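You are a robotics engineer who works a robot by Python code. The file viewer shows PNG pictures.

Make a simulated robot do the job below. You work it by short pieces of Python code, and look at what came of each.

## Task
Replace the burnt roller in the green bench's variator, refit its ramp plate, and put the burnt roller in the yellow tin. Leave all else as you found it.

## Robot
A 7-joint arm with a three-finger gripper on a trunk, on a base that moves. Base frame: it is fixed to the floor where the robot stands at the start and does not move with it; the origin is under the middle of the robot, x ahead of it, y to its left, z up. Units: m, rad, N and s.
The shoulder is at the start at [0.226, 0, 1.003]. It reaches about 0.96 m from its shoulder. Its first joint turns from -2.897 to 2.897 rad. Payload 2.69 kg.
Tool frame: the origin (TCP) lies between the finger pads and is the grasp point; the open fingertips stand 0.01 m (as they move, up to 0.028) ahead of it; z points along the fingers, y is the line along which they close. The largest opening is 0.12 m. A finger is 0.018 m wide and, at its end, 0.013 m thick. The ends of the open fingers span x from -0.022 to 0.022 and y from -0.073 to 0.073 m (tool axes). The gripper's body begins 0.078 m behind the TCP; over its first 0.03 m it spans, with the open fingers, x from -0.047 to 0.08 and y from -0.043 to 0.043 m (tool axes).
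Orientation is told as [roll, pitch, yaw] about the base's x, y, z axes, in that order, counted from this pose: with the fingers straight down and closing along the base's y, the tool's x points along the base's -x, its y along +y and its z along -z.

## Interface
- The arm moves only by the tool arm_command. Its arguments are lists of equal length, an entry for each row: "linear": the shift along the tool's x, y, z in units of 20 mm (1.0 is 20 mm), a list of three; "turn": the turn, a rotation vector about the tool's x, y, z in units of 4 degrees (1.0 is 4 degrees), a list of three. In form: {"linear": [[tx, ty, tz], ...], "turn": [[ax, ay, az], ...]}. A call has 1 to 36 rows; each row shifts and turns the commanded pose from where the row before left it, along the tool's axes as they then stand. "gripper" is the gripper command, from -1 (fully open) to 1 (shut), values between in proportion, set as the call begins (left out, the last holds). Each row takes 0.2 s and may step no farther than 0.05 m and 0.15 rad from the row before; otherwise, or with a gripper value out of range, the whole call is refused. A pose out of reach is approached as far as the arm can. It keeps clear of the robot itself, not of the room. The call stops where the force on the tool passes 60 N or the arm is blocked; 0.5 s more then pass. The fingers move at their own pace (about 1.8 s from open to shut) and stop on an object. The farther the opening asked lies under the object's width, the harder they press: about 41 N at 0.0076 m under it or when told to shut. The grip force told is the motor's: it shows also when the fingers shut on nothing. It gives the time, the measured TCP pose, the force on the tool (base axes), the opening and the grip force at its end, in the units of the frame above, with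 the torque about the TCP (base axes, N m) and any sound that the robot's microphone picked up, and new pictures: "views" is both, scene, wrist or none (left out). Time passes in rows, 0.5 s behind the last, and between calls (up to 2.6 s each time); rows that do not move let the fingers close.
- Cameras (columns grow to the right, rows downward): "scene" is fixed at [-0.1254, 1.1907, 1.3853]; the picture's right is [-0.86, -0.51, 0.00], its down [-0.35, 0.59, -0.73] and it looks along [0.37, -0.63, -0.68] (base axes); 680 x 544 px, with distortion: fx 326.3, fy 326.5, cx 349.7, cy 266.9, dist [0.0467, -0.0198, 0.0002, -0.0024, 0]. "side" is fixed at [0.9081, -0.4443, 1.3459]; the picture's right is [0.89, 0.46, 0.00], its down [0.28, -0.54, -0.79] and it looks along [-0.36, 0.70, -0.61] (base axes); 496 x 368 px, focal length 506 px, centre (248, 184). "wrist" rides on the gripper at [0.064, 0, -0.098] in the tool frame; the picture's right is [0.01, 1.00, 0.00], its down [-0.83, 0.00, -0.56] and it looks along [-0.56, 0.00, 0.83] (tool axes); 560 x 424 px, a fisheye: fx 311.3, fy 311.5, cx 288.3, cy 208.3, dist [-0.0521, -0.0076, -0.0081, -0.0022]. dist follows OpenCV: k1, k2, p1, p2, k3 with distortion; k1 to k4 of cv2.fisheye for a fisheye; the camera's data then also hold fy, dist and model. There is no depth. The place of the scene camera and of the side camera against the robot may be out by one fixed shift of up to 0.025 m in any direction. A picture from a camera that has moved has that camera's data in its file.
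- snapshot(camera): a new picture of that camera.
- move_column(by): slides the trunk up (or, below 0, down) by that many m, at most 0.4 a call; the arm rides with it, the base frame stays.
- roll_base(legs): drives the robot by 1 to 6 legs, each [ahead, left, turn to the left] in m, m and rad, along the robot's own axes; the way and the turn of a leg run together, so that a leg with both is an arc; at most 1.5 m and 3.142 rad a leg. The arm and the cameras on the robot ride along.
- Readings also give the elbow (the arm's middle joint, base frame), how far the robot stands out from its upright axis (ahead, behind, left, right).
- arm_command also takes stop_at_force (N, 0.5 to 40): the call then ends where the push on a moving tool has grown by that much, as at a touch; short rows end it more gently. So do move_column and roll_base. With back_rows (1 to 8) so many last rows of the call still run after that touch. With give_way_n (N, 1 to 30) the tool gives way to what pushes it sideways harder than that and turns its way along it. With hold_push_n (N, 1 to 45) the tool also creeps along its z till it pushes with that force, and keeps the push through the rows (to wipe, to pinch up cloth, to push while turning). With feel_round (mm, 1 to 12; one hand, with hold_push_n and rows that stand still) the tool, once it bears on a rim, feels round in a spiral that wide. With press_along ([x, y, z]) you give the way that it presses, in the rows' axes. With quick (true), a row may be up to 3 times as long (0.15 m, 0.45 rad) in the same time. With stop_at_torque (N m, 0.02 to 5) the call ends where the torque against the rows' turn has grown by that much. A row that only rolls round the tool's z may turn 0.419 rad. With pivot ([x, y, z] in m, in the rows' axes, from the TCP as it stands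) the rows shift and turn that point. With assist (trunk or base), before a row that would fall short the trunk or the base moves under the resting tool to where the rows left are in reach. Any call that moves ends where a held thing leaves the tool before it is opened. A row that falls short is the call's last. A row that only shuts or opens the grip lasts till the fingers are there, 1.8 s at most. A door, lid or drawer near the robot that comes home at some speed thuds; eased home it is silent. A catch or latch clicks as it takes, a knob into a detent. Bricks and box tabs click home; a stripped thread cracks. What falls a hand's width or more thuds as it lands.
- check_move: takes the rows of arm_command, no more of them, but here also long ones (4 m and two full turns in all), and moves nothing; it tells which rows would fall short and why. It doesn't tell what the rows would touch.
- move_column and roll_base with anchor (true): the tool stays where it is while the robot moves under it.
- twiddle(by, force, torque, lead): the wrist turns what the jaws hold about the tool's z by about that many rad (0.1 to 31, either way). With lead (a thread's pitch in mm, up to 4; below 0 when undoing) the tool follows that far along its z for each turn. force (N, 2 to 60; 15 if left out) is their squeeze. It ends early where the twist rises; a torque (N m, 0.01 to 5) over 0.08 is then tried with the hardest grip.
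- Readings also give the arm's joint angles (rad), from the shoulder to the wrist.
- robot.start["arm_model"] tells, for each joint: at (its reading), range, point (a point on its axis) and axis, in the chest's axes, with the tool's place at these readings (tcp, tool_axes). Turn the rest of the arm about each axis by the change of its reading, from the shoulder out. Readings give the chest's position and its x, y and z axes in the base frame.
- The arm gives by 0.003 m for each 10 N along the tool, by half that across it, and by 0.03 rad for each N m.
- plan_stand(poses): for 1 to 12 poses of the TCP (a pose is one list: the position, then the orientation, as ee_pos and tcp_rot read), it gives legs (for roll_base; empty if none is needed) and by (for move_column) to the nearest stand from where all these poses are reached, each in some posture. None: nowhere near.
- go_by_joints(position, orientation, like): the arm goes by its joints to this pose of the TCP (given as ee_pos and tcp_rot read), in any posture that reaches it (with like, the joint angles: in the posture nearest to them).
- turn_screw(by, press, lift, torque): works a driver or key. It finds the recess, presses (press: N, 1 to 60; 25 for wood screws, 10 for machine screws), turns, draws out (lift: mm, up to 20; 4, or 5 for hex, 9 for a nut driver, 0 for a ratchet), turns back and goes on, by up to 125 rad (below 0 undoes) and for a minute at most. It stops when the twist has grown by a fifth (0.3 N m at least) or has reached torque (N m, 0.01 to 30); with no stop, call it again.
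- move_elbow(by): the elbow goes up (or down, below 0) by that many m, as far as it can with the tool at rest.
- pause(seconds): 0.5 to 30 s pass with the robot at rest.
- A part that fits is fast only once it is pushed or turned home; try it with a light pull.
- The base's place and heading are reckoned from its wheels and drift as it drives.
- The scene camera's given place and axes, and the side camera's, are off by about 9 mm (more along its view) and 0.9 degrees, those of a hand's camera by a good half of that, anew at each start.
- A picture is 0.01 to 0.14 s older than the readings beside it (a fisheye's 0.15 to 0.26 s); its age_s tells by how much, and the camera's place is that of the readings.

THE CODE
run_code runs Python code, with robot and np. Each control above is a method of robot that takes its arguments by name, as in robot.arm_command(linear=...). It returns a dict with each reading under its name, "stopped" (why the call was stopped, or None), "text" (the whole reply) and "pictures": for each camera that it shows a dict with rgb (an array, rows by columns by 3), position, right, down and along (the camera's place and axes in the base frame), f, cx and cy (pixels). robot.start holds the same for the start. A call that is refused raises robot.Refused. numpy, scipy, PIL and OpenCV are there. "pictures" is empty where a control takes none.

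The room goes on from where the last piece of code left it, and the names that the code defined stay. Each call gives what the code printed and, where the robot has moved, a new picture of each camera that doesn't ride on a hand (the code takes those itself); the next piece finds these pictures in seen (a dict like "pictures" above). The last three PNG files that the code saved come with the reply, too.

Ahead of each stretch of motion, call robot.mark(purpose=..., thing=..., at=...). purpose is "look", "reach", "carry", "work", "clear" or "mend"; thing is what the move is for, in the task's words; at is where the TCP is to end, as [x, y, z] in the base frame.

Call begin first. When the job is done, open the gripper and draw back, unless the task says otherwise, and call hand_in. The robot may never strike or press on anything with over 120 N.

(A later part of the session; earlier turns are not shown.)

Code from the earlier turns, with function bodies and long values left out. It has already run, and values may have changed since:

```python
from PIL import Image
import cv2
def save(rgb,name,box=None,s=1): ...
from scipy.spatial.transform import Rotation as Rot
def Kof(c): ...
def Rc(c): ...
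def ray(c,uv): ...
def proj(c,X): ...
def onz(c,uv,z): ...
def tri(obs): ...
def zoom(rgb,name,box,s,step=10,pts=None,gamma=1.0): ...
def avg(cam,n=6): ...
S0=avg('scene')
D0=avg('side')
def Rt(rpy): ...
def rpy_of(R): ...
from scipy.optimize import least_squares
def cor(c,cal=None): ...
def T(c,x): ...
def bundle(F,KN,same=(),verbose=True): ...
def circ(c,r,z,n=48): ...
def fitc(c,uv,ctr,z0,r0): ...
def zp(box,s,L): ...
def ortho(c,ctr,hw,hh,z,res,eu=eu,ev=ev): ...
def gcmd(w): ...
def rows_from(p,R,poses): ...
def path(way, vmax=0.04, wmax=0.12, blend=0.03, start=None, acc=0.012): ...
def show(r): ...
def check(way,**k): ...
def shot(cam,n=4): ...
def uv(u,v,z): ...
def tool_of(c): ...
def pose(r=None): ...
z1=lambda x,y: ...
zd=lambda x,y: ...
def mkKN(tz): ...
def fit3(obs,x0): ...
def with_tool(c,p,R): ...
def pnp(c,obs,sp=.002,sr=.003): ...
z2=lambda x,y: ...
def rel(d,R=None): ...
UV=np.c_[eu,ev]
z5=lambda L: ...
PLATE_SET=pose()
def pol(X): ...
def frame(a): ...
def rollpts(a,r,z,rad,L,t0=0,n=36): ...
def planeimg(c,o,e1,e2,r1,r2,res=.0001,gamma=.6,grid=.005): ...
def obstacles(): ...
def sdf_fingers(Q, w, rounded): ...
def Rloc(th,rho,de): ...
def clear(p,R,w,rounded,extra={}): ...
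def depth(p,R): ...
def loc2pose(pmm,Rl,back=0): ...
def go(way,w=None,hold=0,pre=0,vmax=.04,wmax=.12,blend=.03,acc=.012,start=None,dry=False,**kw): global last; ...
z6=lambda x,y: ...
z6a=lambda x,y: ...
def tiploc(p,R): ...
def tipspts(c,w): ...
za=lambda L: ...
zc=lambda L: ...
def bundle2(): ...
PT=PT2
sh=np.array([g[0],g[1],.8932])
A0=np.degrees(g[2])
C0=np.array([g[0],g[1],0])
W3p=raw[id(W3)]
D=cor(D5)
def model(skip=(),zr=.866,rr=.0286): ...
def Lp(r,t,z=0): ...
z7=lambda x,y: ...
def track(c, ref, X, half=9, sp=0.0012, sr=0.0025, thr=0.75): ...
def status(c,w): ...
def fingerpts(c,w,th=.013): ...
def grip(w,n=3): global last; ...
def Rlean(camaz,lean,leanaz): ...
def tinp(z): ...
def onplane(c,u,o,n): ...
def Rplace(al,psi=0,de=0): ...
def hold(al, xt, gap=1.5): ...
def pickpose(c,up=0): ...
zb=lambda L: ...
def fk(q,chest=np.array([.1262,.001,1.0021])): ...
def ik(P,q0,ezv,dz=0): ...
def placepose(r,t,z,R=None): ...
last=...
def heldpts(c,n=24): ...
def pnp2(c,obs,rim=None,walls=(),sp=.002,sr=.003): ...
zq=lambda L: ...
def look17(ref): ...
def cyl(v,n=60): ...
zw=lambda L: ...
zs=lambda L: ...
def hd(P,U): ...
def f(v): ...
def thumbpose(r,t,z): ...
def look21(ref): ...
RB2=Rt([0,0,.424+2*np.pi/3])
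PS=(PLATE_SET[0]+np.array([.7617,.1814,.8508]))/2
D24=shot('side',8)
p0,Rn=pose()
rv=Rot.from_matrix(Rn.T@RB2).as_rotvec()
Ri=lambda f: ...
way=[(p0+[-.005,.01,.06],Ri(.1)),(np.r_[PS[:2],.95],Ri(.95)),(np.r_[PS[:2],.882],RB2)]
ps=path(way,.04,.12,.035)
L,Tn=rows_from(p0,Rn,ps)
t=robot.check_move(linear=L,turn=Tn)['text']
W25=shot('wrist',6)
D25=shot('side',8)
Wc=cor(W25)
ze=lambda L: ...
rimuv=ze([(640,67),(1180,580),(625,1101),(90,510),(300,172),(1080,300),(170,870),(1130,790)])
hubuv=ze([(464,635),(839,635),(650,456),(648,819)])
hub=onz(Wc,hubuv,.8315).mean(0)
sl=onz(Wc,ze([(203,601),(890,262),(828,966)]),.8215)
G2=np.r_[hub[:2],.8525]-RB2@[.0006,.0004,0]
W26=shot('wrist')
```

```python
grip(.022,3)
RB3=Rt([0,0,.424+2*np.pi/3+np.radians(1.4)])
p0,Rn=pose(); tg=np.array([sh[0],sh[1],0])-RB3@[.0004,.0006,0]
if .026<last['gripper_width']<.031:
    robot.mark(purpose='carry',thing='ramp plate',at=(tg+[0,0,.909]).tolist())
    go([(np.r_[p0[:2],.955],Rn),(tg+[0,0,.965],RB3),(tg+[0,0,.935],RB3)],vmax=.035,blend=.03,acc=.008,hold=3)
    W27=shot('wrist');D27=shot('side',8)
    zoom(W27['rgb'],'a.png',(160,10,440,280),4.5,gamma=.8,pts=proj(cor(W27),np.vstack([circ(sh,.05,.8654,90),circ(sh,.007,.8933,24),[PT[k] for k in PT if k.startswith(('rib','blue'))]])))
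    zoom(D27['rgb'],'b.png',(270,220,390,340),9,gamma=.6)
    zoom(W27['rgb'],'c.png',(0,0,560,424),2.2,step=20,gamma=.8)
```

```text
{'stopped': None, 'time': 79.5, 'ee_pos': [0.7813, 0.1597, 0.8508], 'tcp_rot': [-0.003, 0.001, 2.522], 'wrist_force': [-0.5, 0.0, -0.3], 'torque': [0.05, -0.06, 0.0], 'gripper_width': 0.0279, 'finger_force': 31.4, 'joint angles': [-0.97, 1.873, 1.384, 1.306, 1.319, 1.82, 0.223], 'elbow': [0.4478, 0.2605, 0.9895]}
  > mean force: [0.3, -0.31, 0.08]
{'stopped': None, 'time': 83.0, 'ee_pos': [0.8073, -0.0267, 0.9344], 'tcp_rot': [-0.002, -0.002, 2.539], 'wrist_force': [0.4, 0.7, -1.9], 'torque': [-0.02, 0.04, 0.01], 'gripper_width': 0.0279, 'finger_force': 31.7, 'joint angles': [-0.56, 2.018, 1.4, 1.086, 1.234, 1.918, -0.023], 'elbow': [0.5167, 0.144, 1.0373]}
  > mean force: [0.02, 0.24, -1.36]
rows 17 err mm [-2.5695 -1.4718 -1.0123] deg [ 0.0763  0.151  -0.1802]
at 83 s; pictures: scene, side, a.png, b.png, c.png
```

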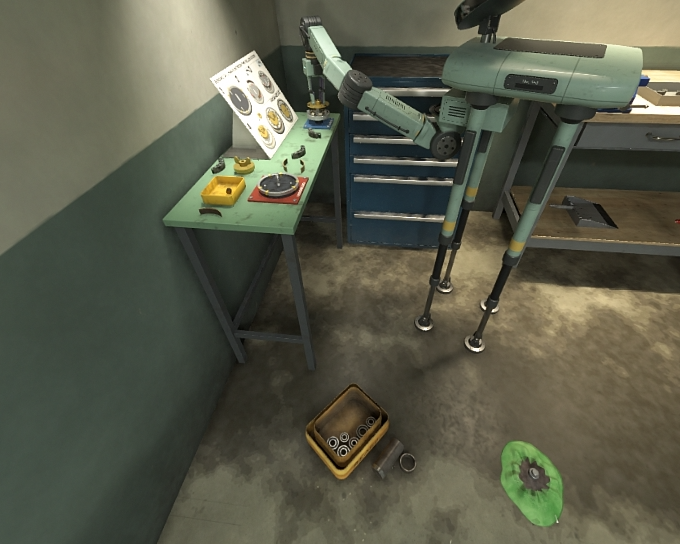

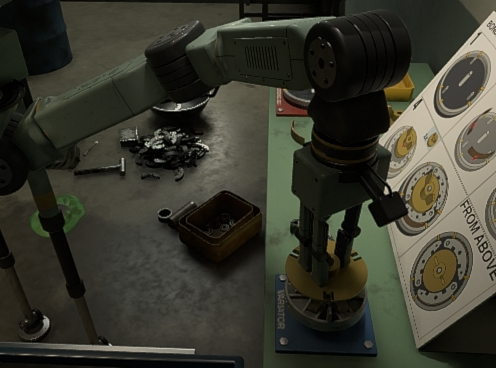

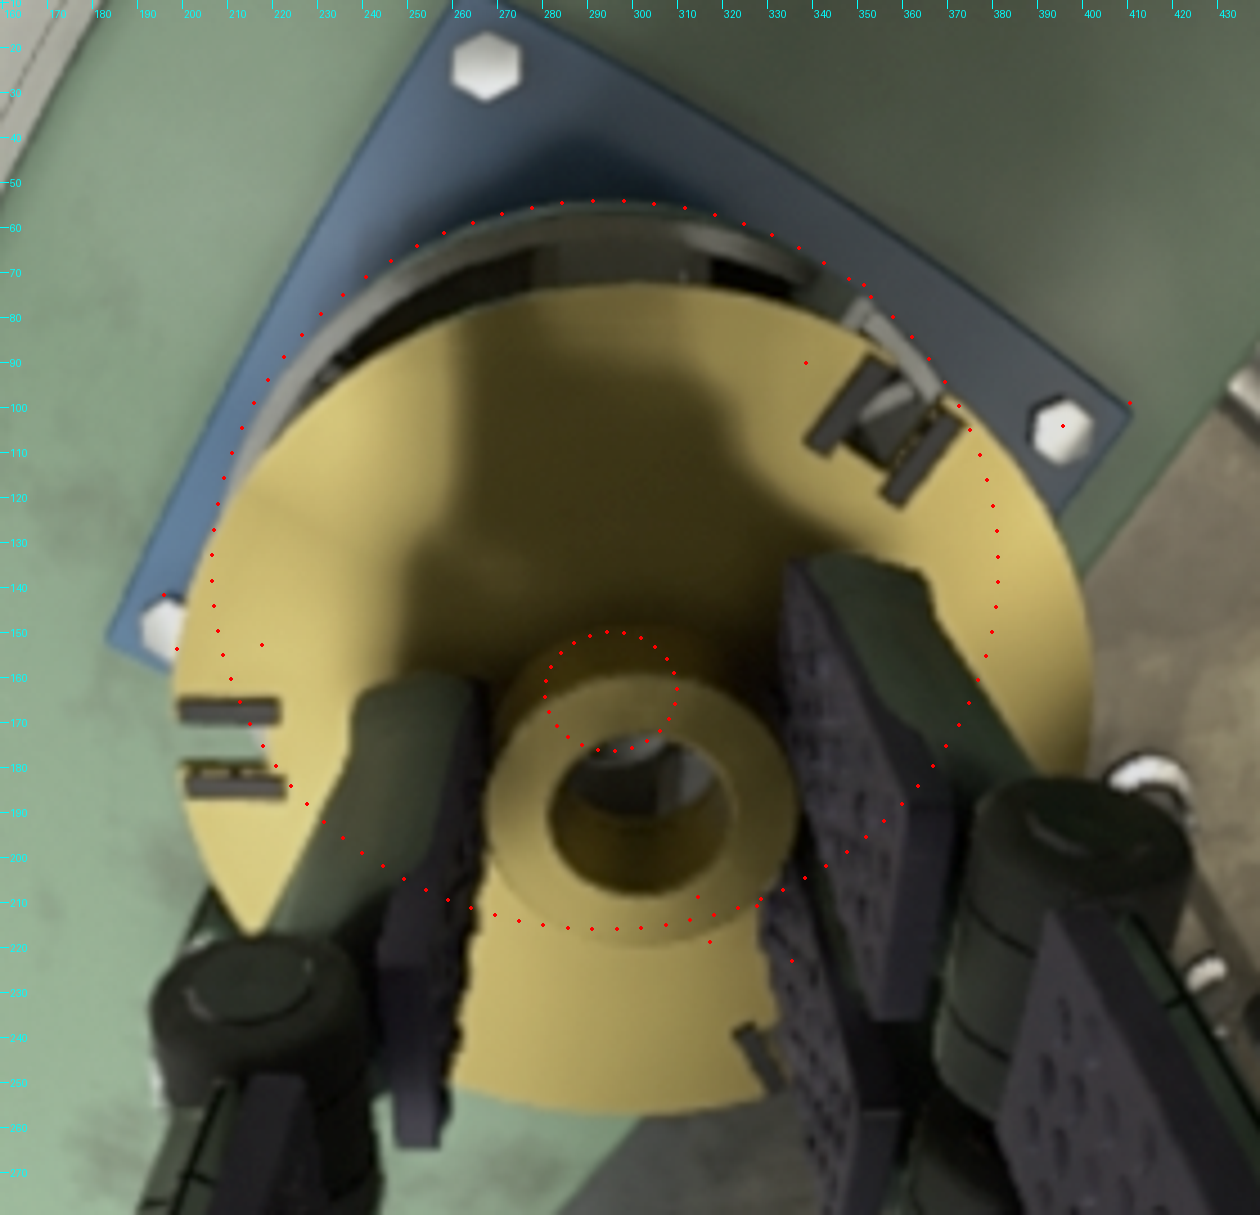

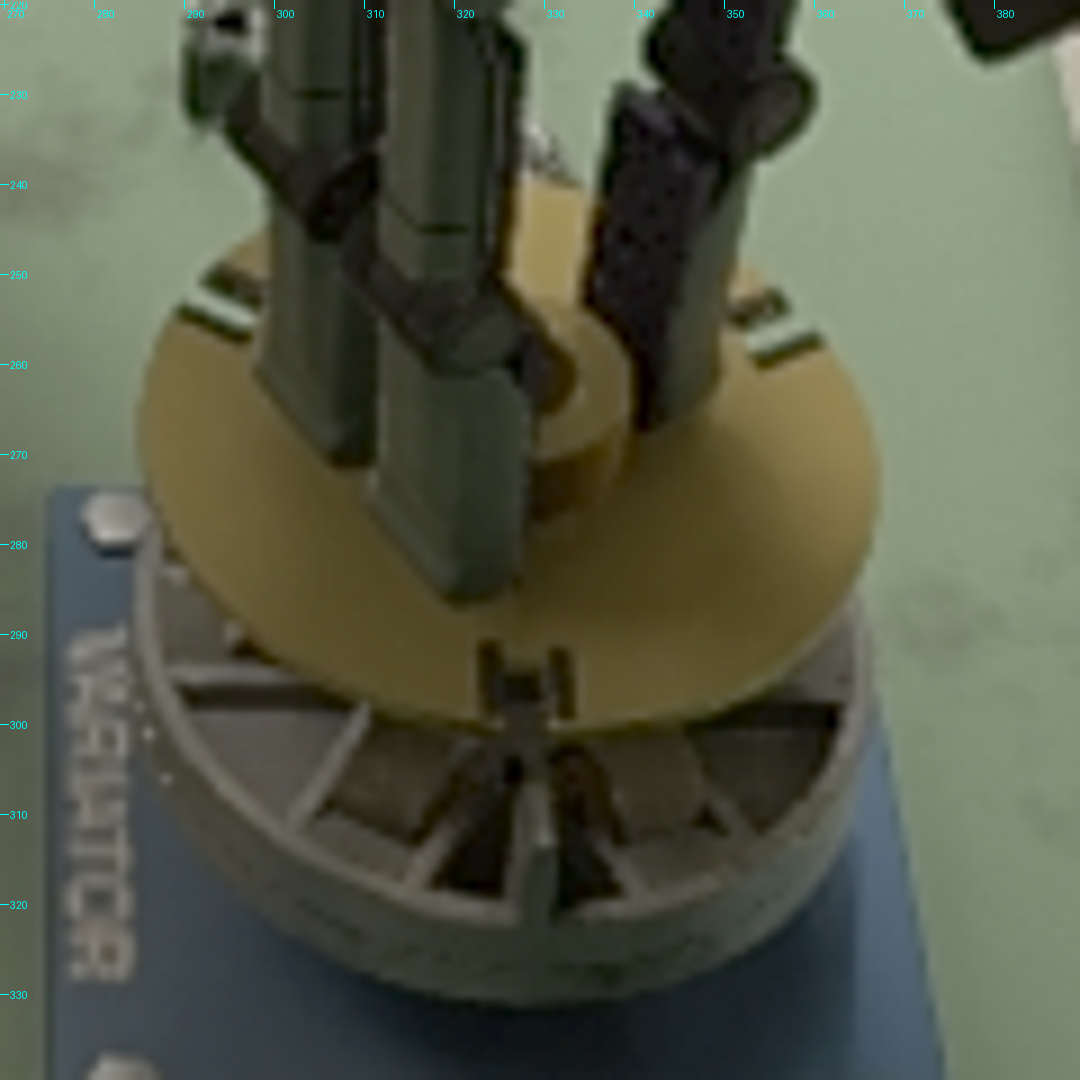

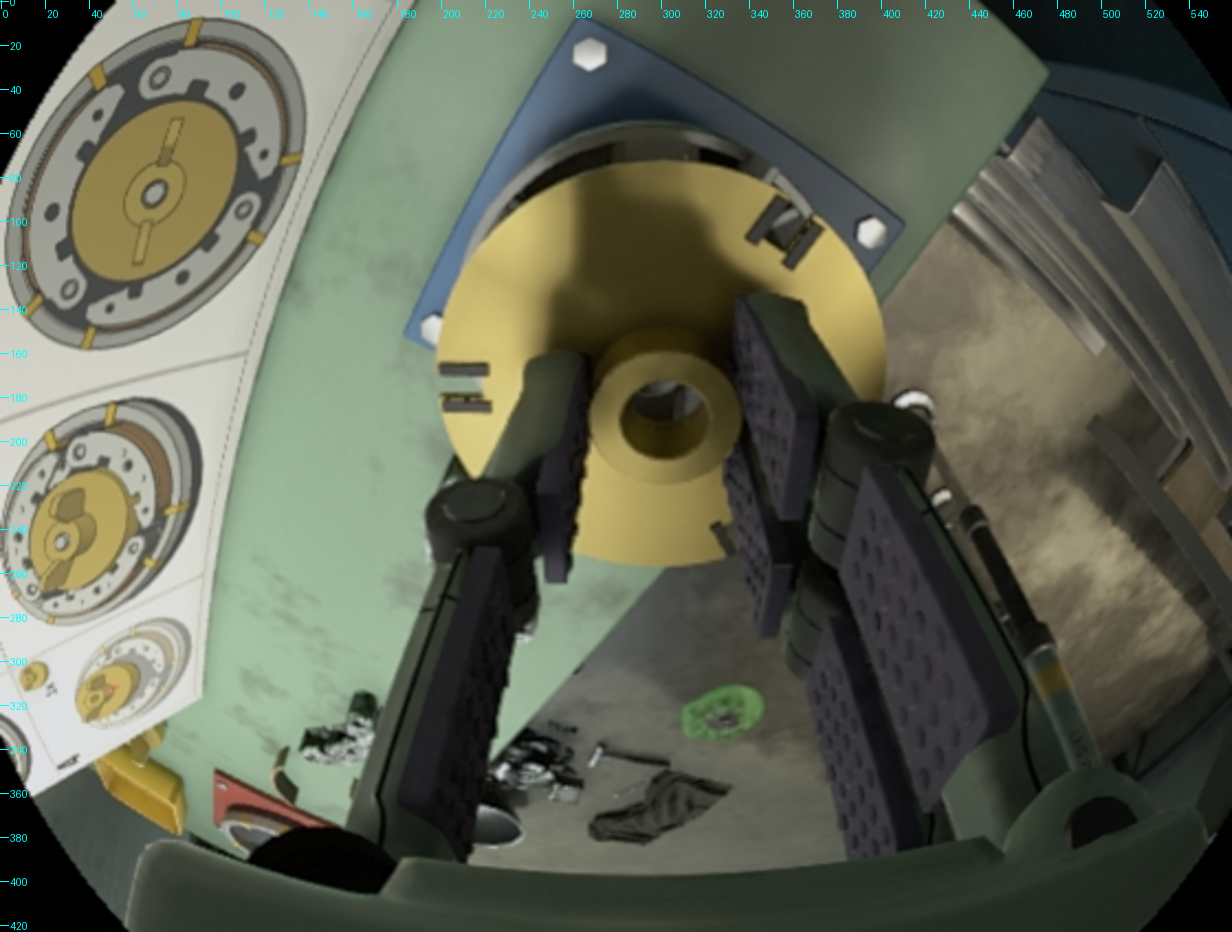

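```python
zf=lambda L:zp((160,10),4.5,L); zg=lambda L:zp((270,220),9,L)
def sym(x,a): return C0+Rot.from_euler('z',a,degrees=True).as_matrix()@(x-C0)
bBR=(sym(PT['bluebolt_FL'],180)+sym(PT['bluebolt_FR'],90))/2; print(bBR,onz(D,zp((260,230),8,(869,912)),bBR[2]))
W27p=pnp2(W27,[('bluebolt_FR',zf((1062,432))),('bluecorner_FR',zf((1132,412))),(bBR,zf((486,66))),('ribCo',zf((868,299))),(sym(PT['bluecorner_FR'],180),zf((105,640)))],rim=zf([(610,209),(300,368),(230,495),(935,385)]))
Wc=cor(W27p)
rw=zf([(635,283),(1095,690),(172,670),(620,1114),(330,385),(1010,470),(460,1085),(215,870)]); rs=zg([(137,430),(880,480),(420,716),(650,715),(200,600),(830,612),(545,181)])
pc,res=fit3([(Wc,rw),(D,rs)],[*sh[:2],.904,.048]); print('both',pc,res,(pc[:2]-sh[:2])*1000,W27p['p'])
for c,u in((Wc,rw),(D,rs)):
    X=onz(c,u,W27p['p'][2]-.0297)[:,:2]; s=least_squares(lambda v:np.linalg.norm(X-v[:2],axis=1)-v[2],[.81,-.03,.048]); print((s.x-[*sh[:2],0])*1000)
def azs(X,c): return np.degrees(np.arctan2(X[:,1]-c[1],X[:,0]-c[0]))
print('wrist slots',azs(onz(Wc,zf([(230,711),(236,787),(850,405),(923,458)]),pc[2]),pc).reshape(-1,2).mean(1)%120)
print('side slots',azs(onz(D,zg([(491,678),(561,682),(757,308),(785,350),(232,285),(215,323)]),pc[2]),pc).reshape(-1,2).mean(1)%120,A0+30)
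print('hub',(onz(Wc,zf([(485,810),(797,810),(640,673),(640,945)]),pc[2]+.01).mean(0)-sh)*1000, rpy_of(W27p['R']))
```

```text
[ 0.8759 -0.052   0.8295] [ 0.8762 -0.0526  0.8295]
shift mm [ 1.6628 -0.3513  1.0463] deg [-0.0127  0.0452  0.0416] res [ 0.6  0.9 -1.  -0.4  0.3  0.1 -0.3 -0.3  0.9  0.4  1.6 -3.2 -0.3 -2.5]
both [ 0.8062 -0.0275  0.9016  0.0489] [ 0.2  0.3  0.2  0.3  0.5 -0.7  0.1 -0.6 -1.1  0.1  0.3 -0.6  1.1 -0.4  0.2] [-3.221  -0.2893] [ 0.8086 -0.0283  0.935 ]
[-1.459  -1.2384 47.5091]
[-2.3383 -3.7668 48.4443]
wrist slots [54.    52.976]
side slots [54.5138 53.0813 52.5173] 54.246938103577044
hub [-3.8053  0.1206 18.4022] [ 0.001  -0.0035  2.5404]
at 83 s; pictures: none, as the robot has not moved
```

```python
print('seated, side',(onz(D,zg([(493,811),(573,812),(728,446),(770,486),(262,422),(222,465)]),.8787).mean(0)-sh)*1000)
for z in(.9035,.9045,.9053):
    print(z,'side',(onz(D,zg([(491,678),(561,682),(757,308),(785,350),(232,285),(215,323)]),z).mean(0)-sh)*1000,'wrist hub',(onz(Wc,zf([(485,810),(797,810),(640,673),(640,945)]),z+.01).mean(0)-sh)*1000)
C3=cor(W3p); print('seated, wrist hub',(onz(C3,[z2(486,660),z2(807,660),z2(645,523),z2(645,800)],.8887).mean(0)-sh)*1000,W3p['p'])
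zoom(W27['rgb'],'a.png',(265,150,340,220),15,gamma=.6,pts=proj(Wc,np.vstack([circ(sh,.007,.8933,36),circ(sh,.008,.8915,36)])))
zoom(W27['rgb'],'b.png',(200,10,420,130),6,gamma=.5,pts=proj(Wc,np.vstack([circ(sh,.05,.8654,90),[bBR,PT['ribCo'],PT['bluebolt_FR']]])))
```

```text
seated, side [  0.3098  -1.6002 -14.5   ]
0.9035 side [-2.3866 -1.1358 10.3   ] wrist hub [-2.8394 -0.4208 20.3   ]
0.9045 side [-2.1457 -2.0534 11.3   ] wrist hub [-2.3304 -0.7061 21.3   ]
0.9053 side [-1.9531 -2.7875 12.1   ] wrist hub [-1.9232 -0.9344 22.1   ]
seated, wrist hub [-0.708   0.0227 -4.5   ] [ 0.8099 -0.0275  0.9079]
at 83 s; pictures: a.png, b.png
```

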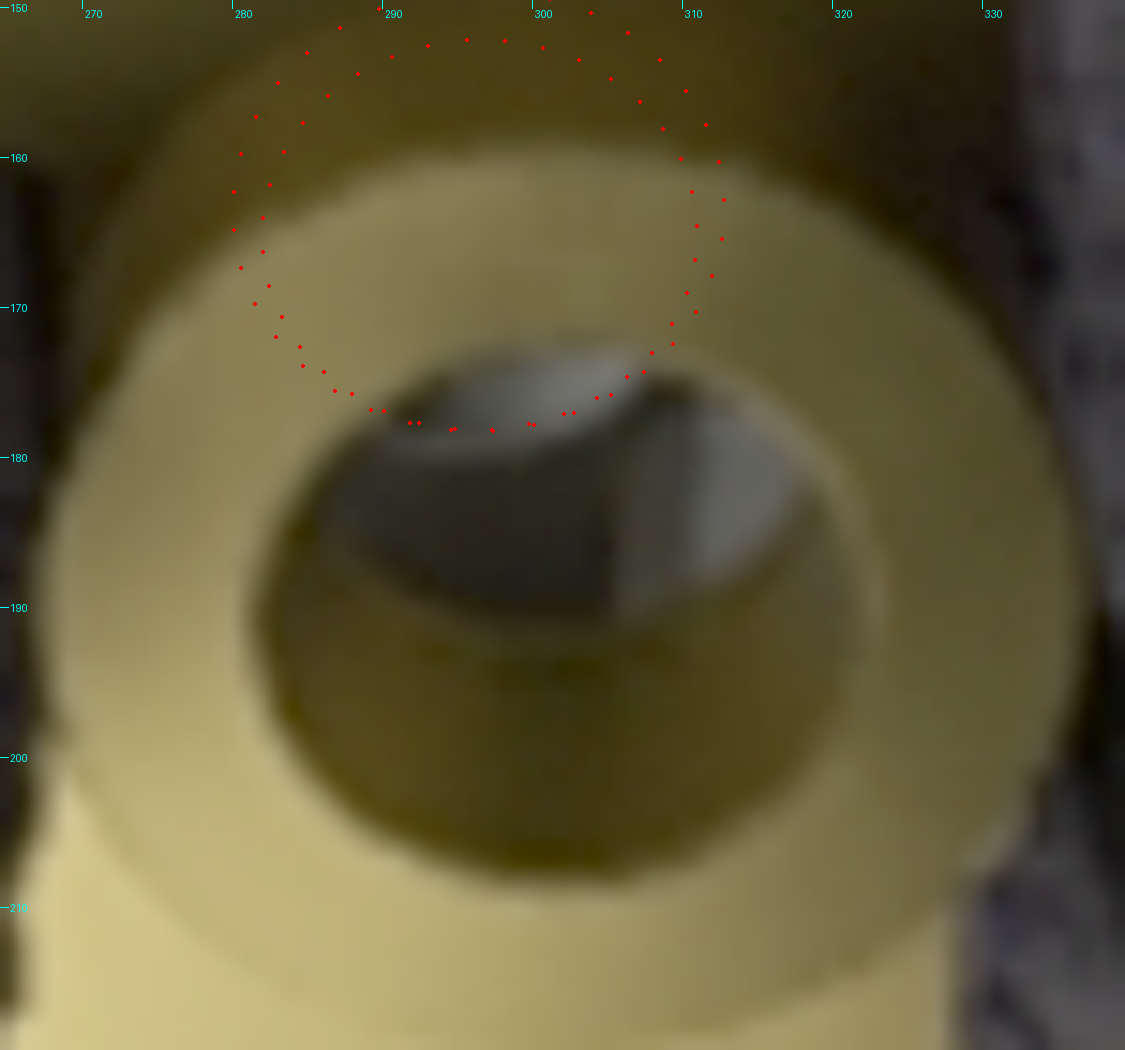

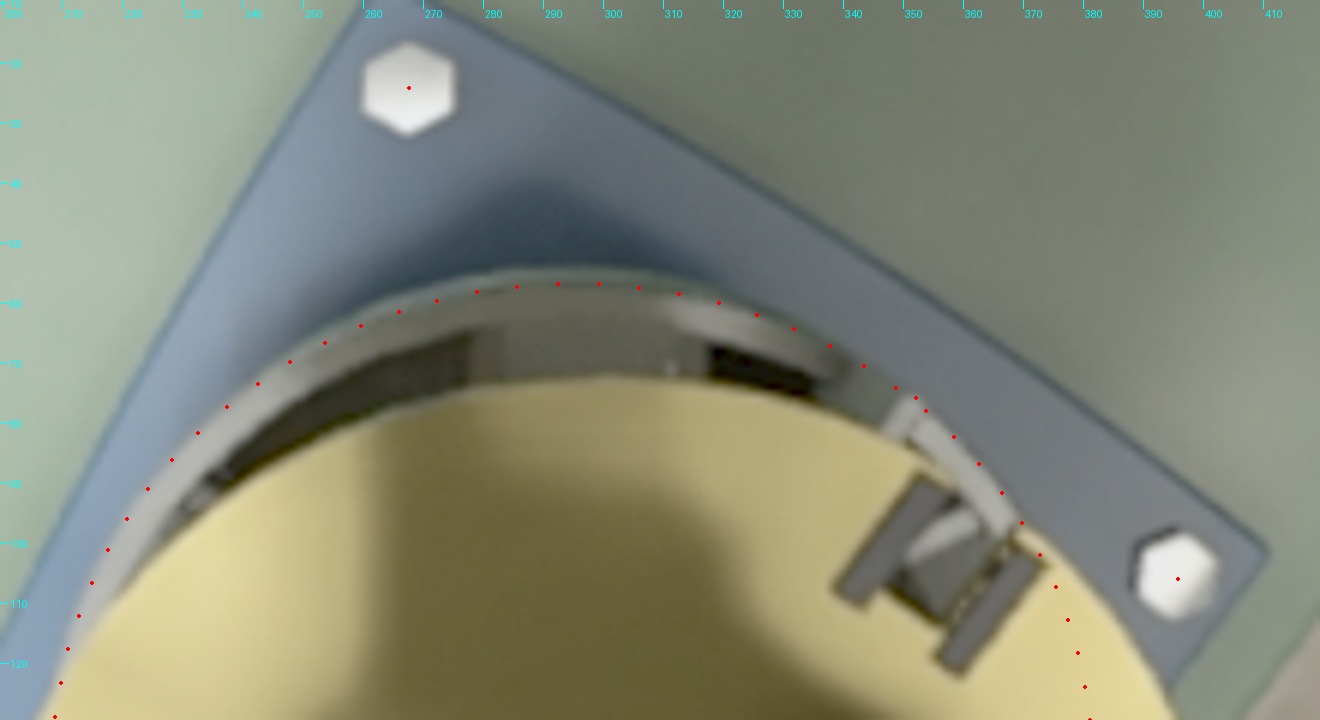

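```python
p0,Rn=W27p['p'],W27p['R']; Rq=Rot.from_euler('z',.8,degrees=True).as_matrix()@Rn
robot.mark(purpose='carry',thing='ramp plate',at=(p0+[.0018,.0012,-.026]).tolist())
go([(p0+[.0017,.0011,-.004],Rq),(p0+[.0017,.0011,-.029],Rq)],start=(p0,Rn),vmax=.0025,acc=.002,blend=.001,hold=2,stop_at_force=5)
W28=shot('wrist');D28=shot('side',8); print(W28['p'])
zoom(W28['rgb'],'a.png',(160,40,440,300),4.5,gamma=.8)
zoom(D28['rgb'],'b.png',(270,220,390,340),9,gamma=.6)
```

```text
{'stopped': "stopped in row 14: the force on the tool changed by as much as was asked; the commanded pose now lies on the row's line, as far along as the tool got", 'time': 86.3, 'ee_pos': [0.8113, -0.0263, 0.9087], 'tcp_rot': [0.001, -0.002, 2.554], 'wrist_force': [-0.7, 0.2, 0.3], 'torque': [0.0, 0.01, 0.03], 'gripper_width': 0.0279, 'finger_force': 32.0, 'joint angles': [-0.583, 1.984, 1.412, 1.141, 1.246, 1.876, -0.054], 'elbow': [0.5202, 0.1519, 1.0271]}
  > stopped in row 14: the force on the tool changed by as much as was asked; the commanded pose now lies on the row's line, as far along as the tool got
rows 15 err mm [-0.0834  2.1365  2.2194] deg [ 0.0678 -0.118   0.027 ]
[ 0.8102 -0.025   0.9083]
at 86 s; pictures: scene, side, a.png, b.png
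```

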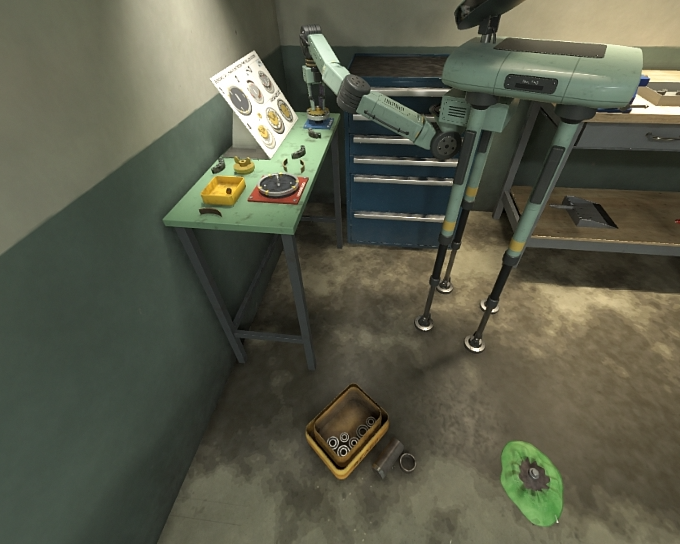

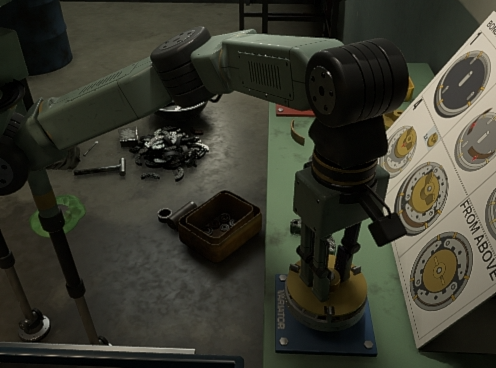

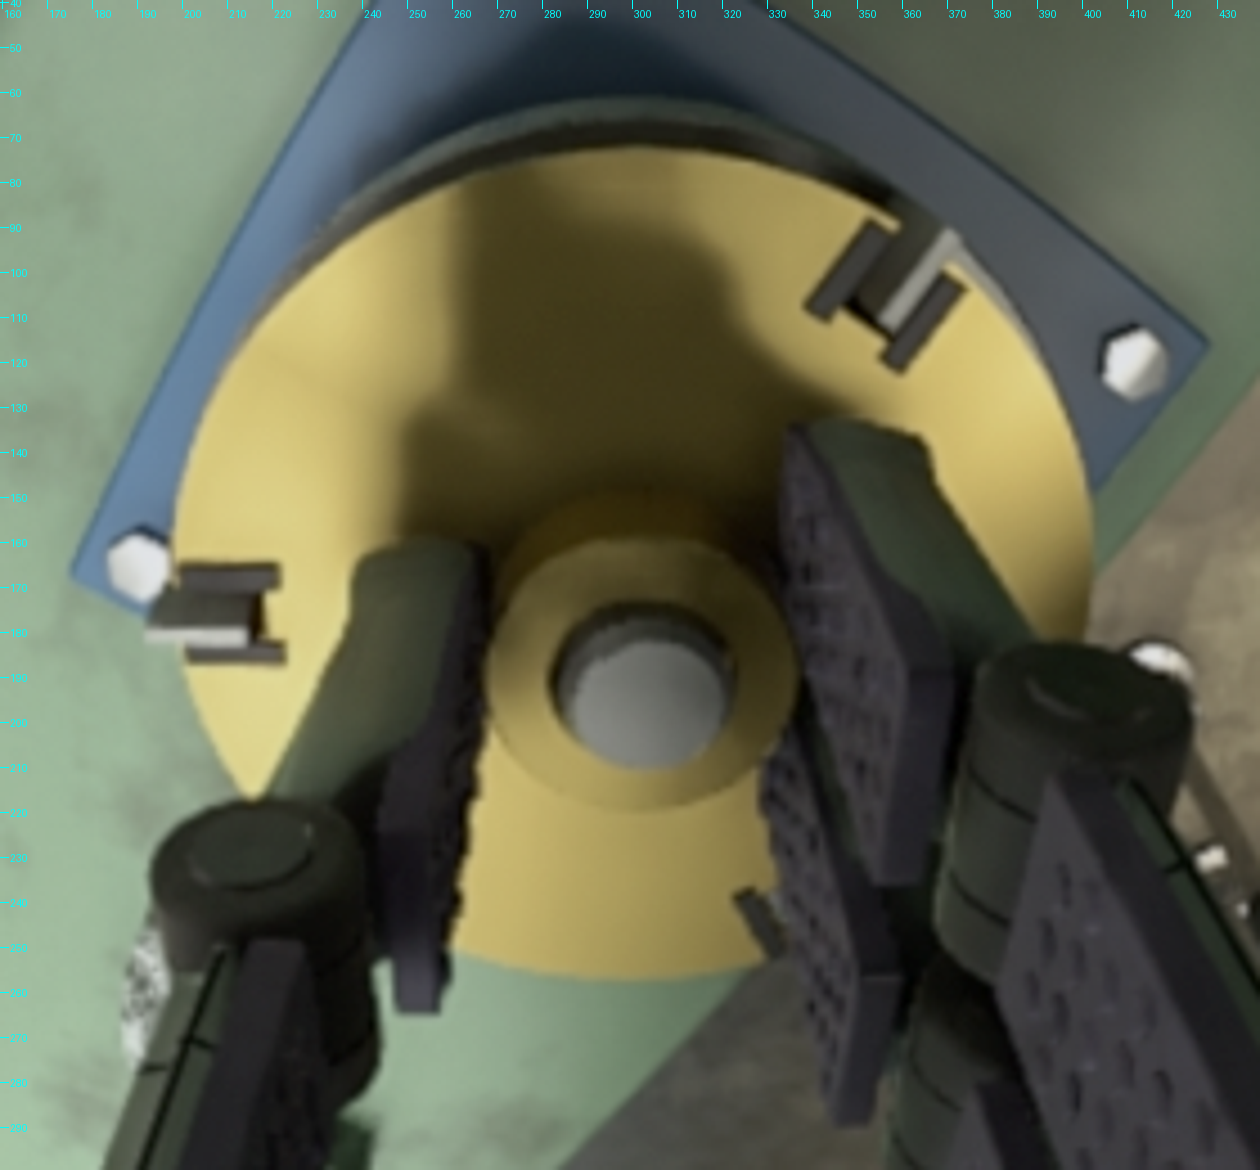

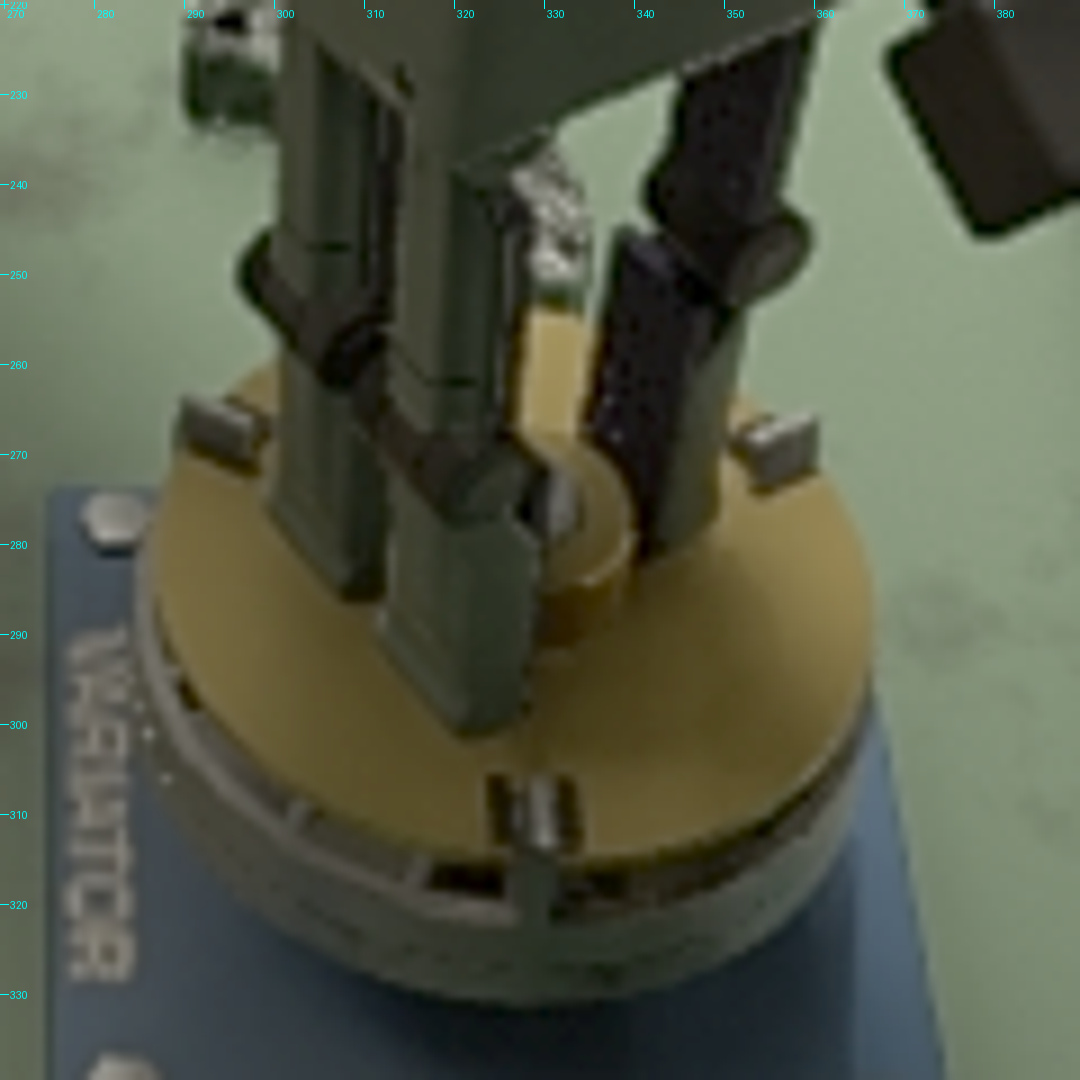

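```python
p0,Rn=pose(); end=p0+[-.17,-.02,.13]
robot.mark(purpose='clear',thing='ramp plate',at=end.tolist())
go([(p0+[0,0,.08],Rn),(end,Rn)],w=.09,pre=3,blend=.03,hold=1)
D29=shot('side',8);S29=shot('scene',8)
def cmp(cs,box,s,name,g=.7): Image.fromarray(np.hstack([cv2.resize((255*(c['rgb'][box[1]:box[3],box[0]:box[2]]/255.)**g).astype(np.uint8),None,fx=s,fy=s,interpolation=cv2.INTER_CUBIC) for c in cs])).save(name)
cmp((D0,D29),(270,240,385,345),5.5,'a.png'); cmp((D0,D29),(250,50,440,368),3.2,'b.png'); cmp((S0,S29),(185,45,345,240),4,'c.png',1)
```

```text
{'stopped': None, 'time': 89.8, 'ee_pos': [0.6686, -0.043, 1.0261], 'tcp_rot': [-0.005, 0.01, 2.552], 'wrist_force': [-0.4, -0.1, 0.5], 'torque': [-0.02, -0.01, 0.01], 'gripper_width': 0.0905, 'finger_force': 0.0, 'joint angles': [-0.817, 2.171, 1.129, 1.442, 0.976, 2.0, -0.309], 'elbow': [0.4472, 0.1879, 1.0894]}
  > out of reach, approached as far as the arm can: row 11 (row 11: joint 2, 6 at its end (1 is at the shoulder); short by 0.01 m and 0.0 rad)
rows 14 err mm [ 28.3178   2.2018 -11.8267] deg [-0.1678 -0.6753 -0.097 ]
at 90 s; pictures: scene, side, a.png, b.png, c.png
```

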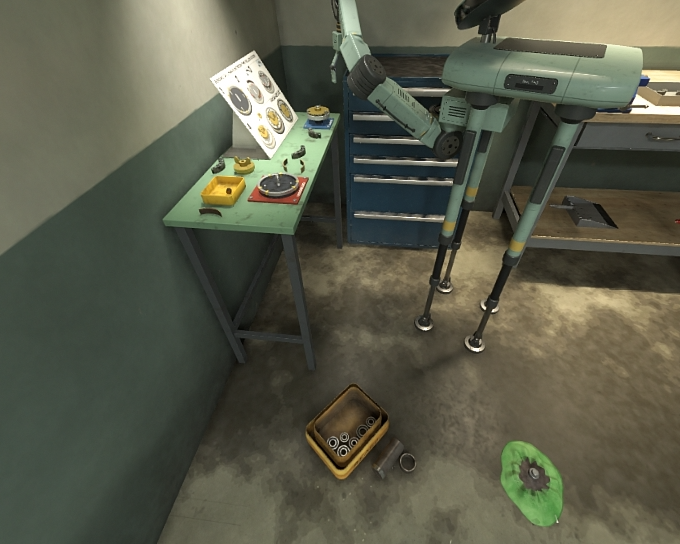

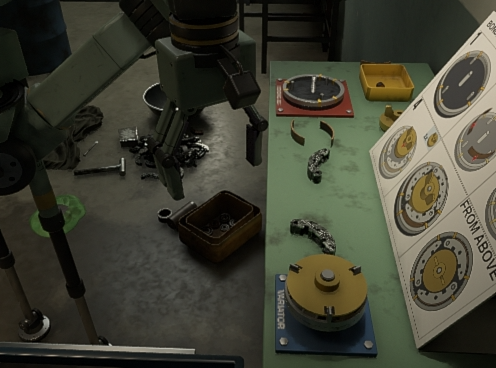

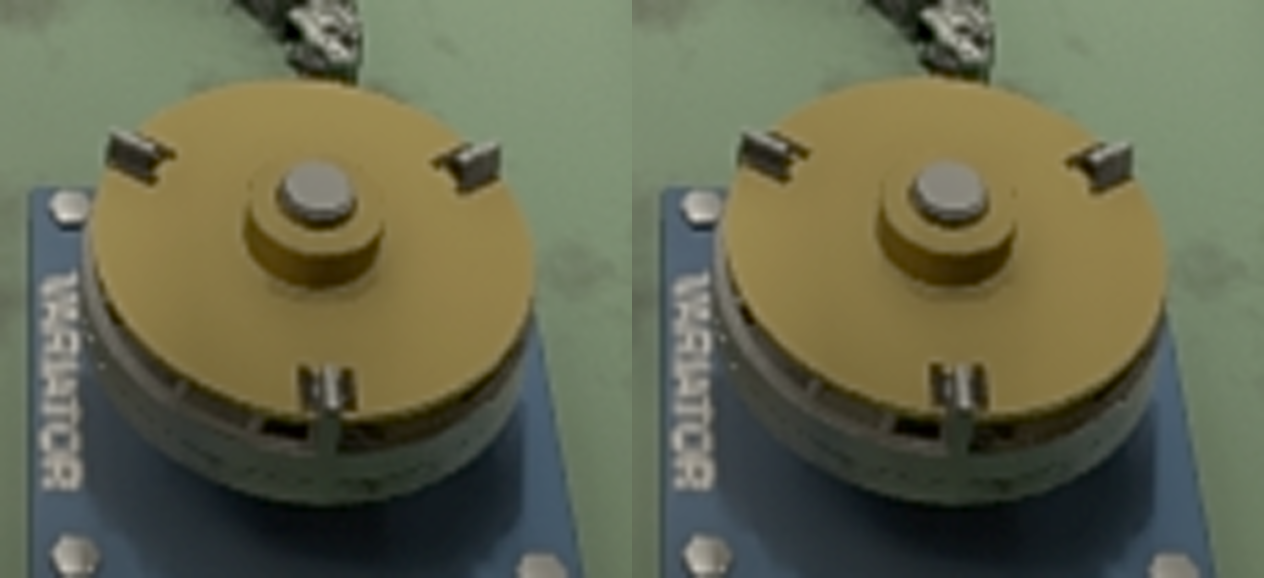

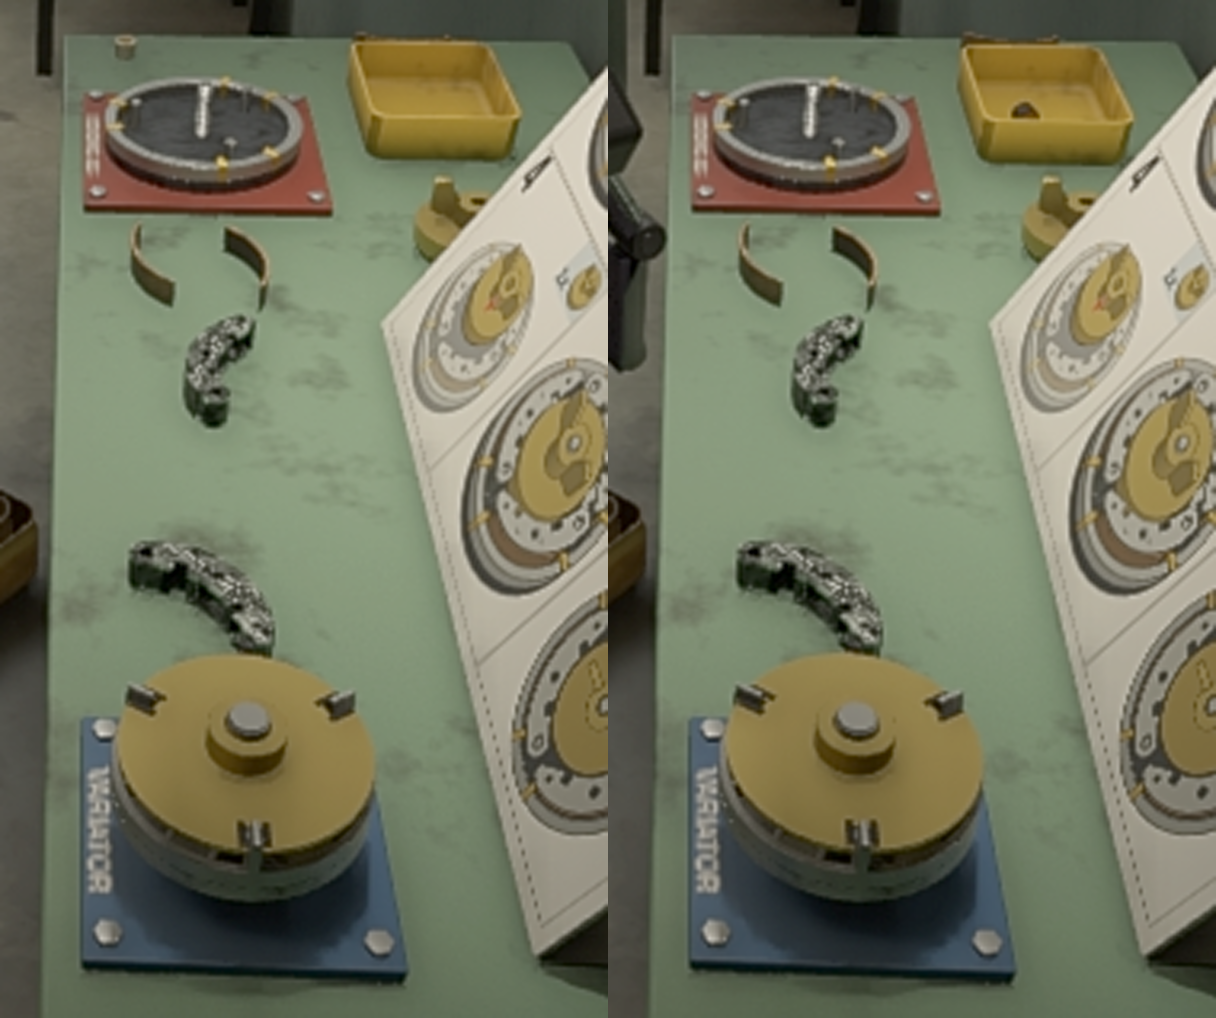

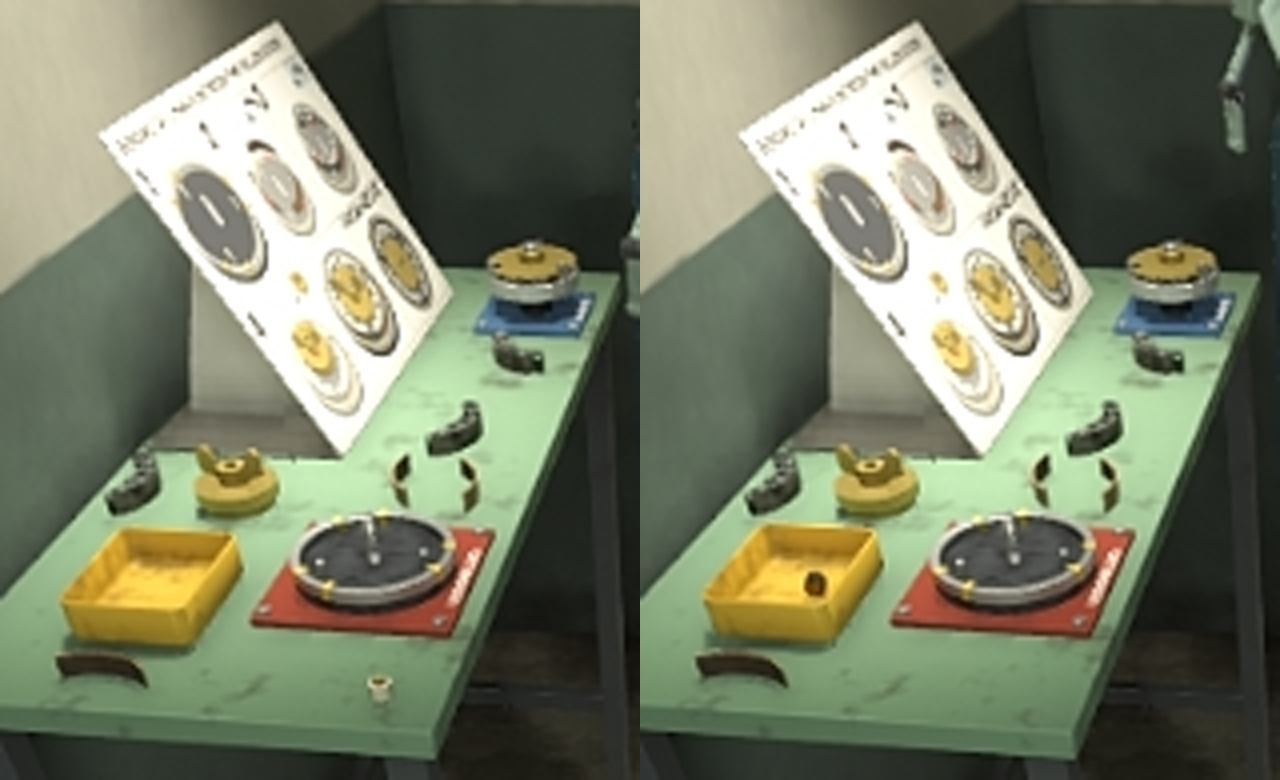

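Request:
hand_in()

```text
Handed in.
```

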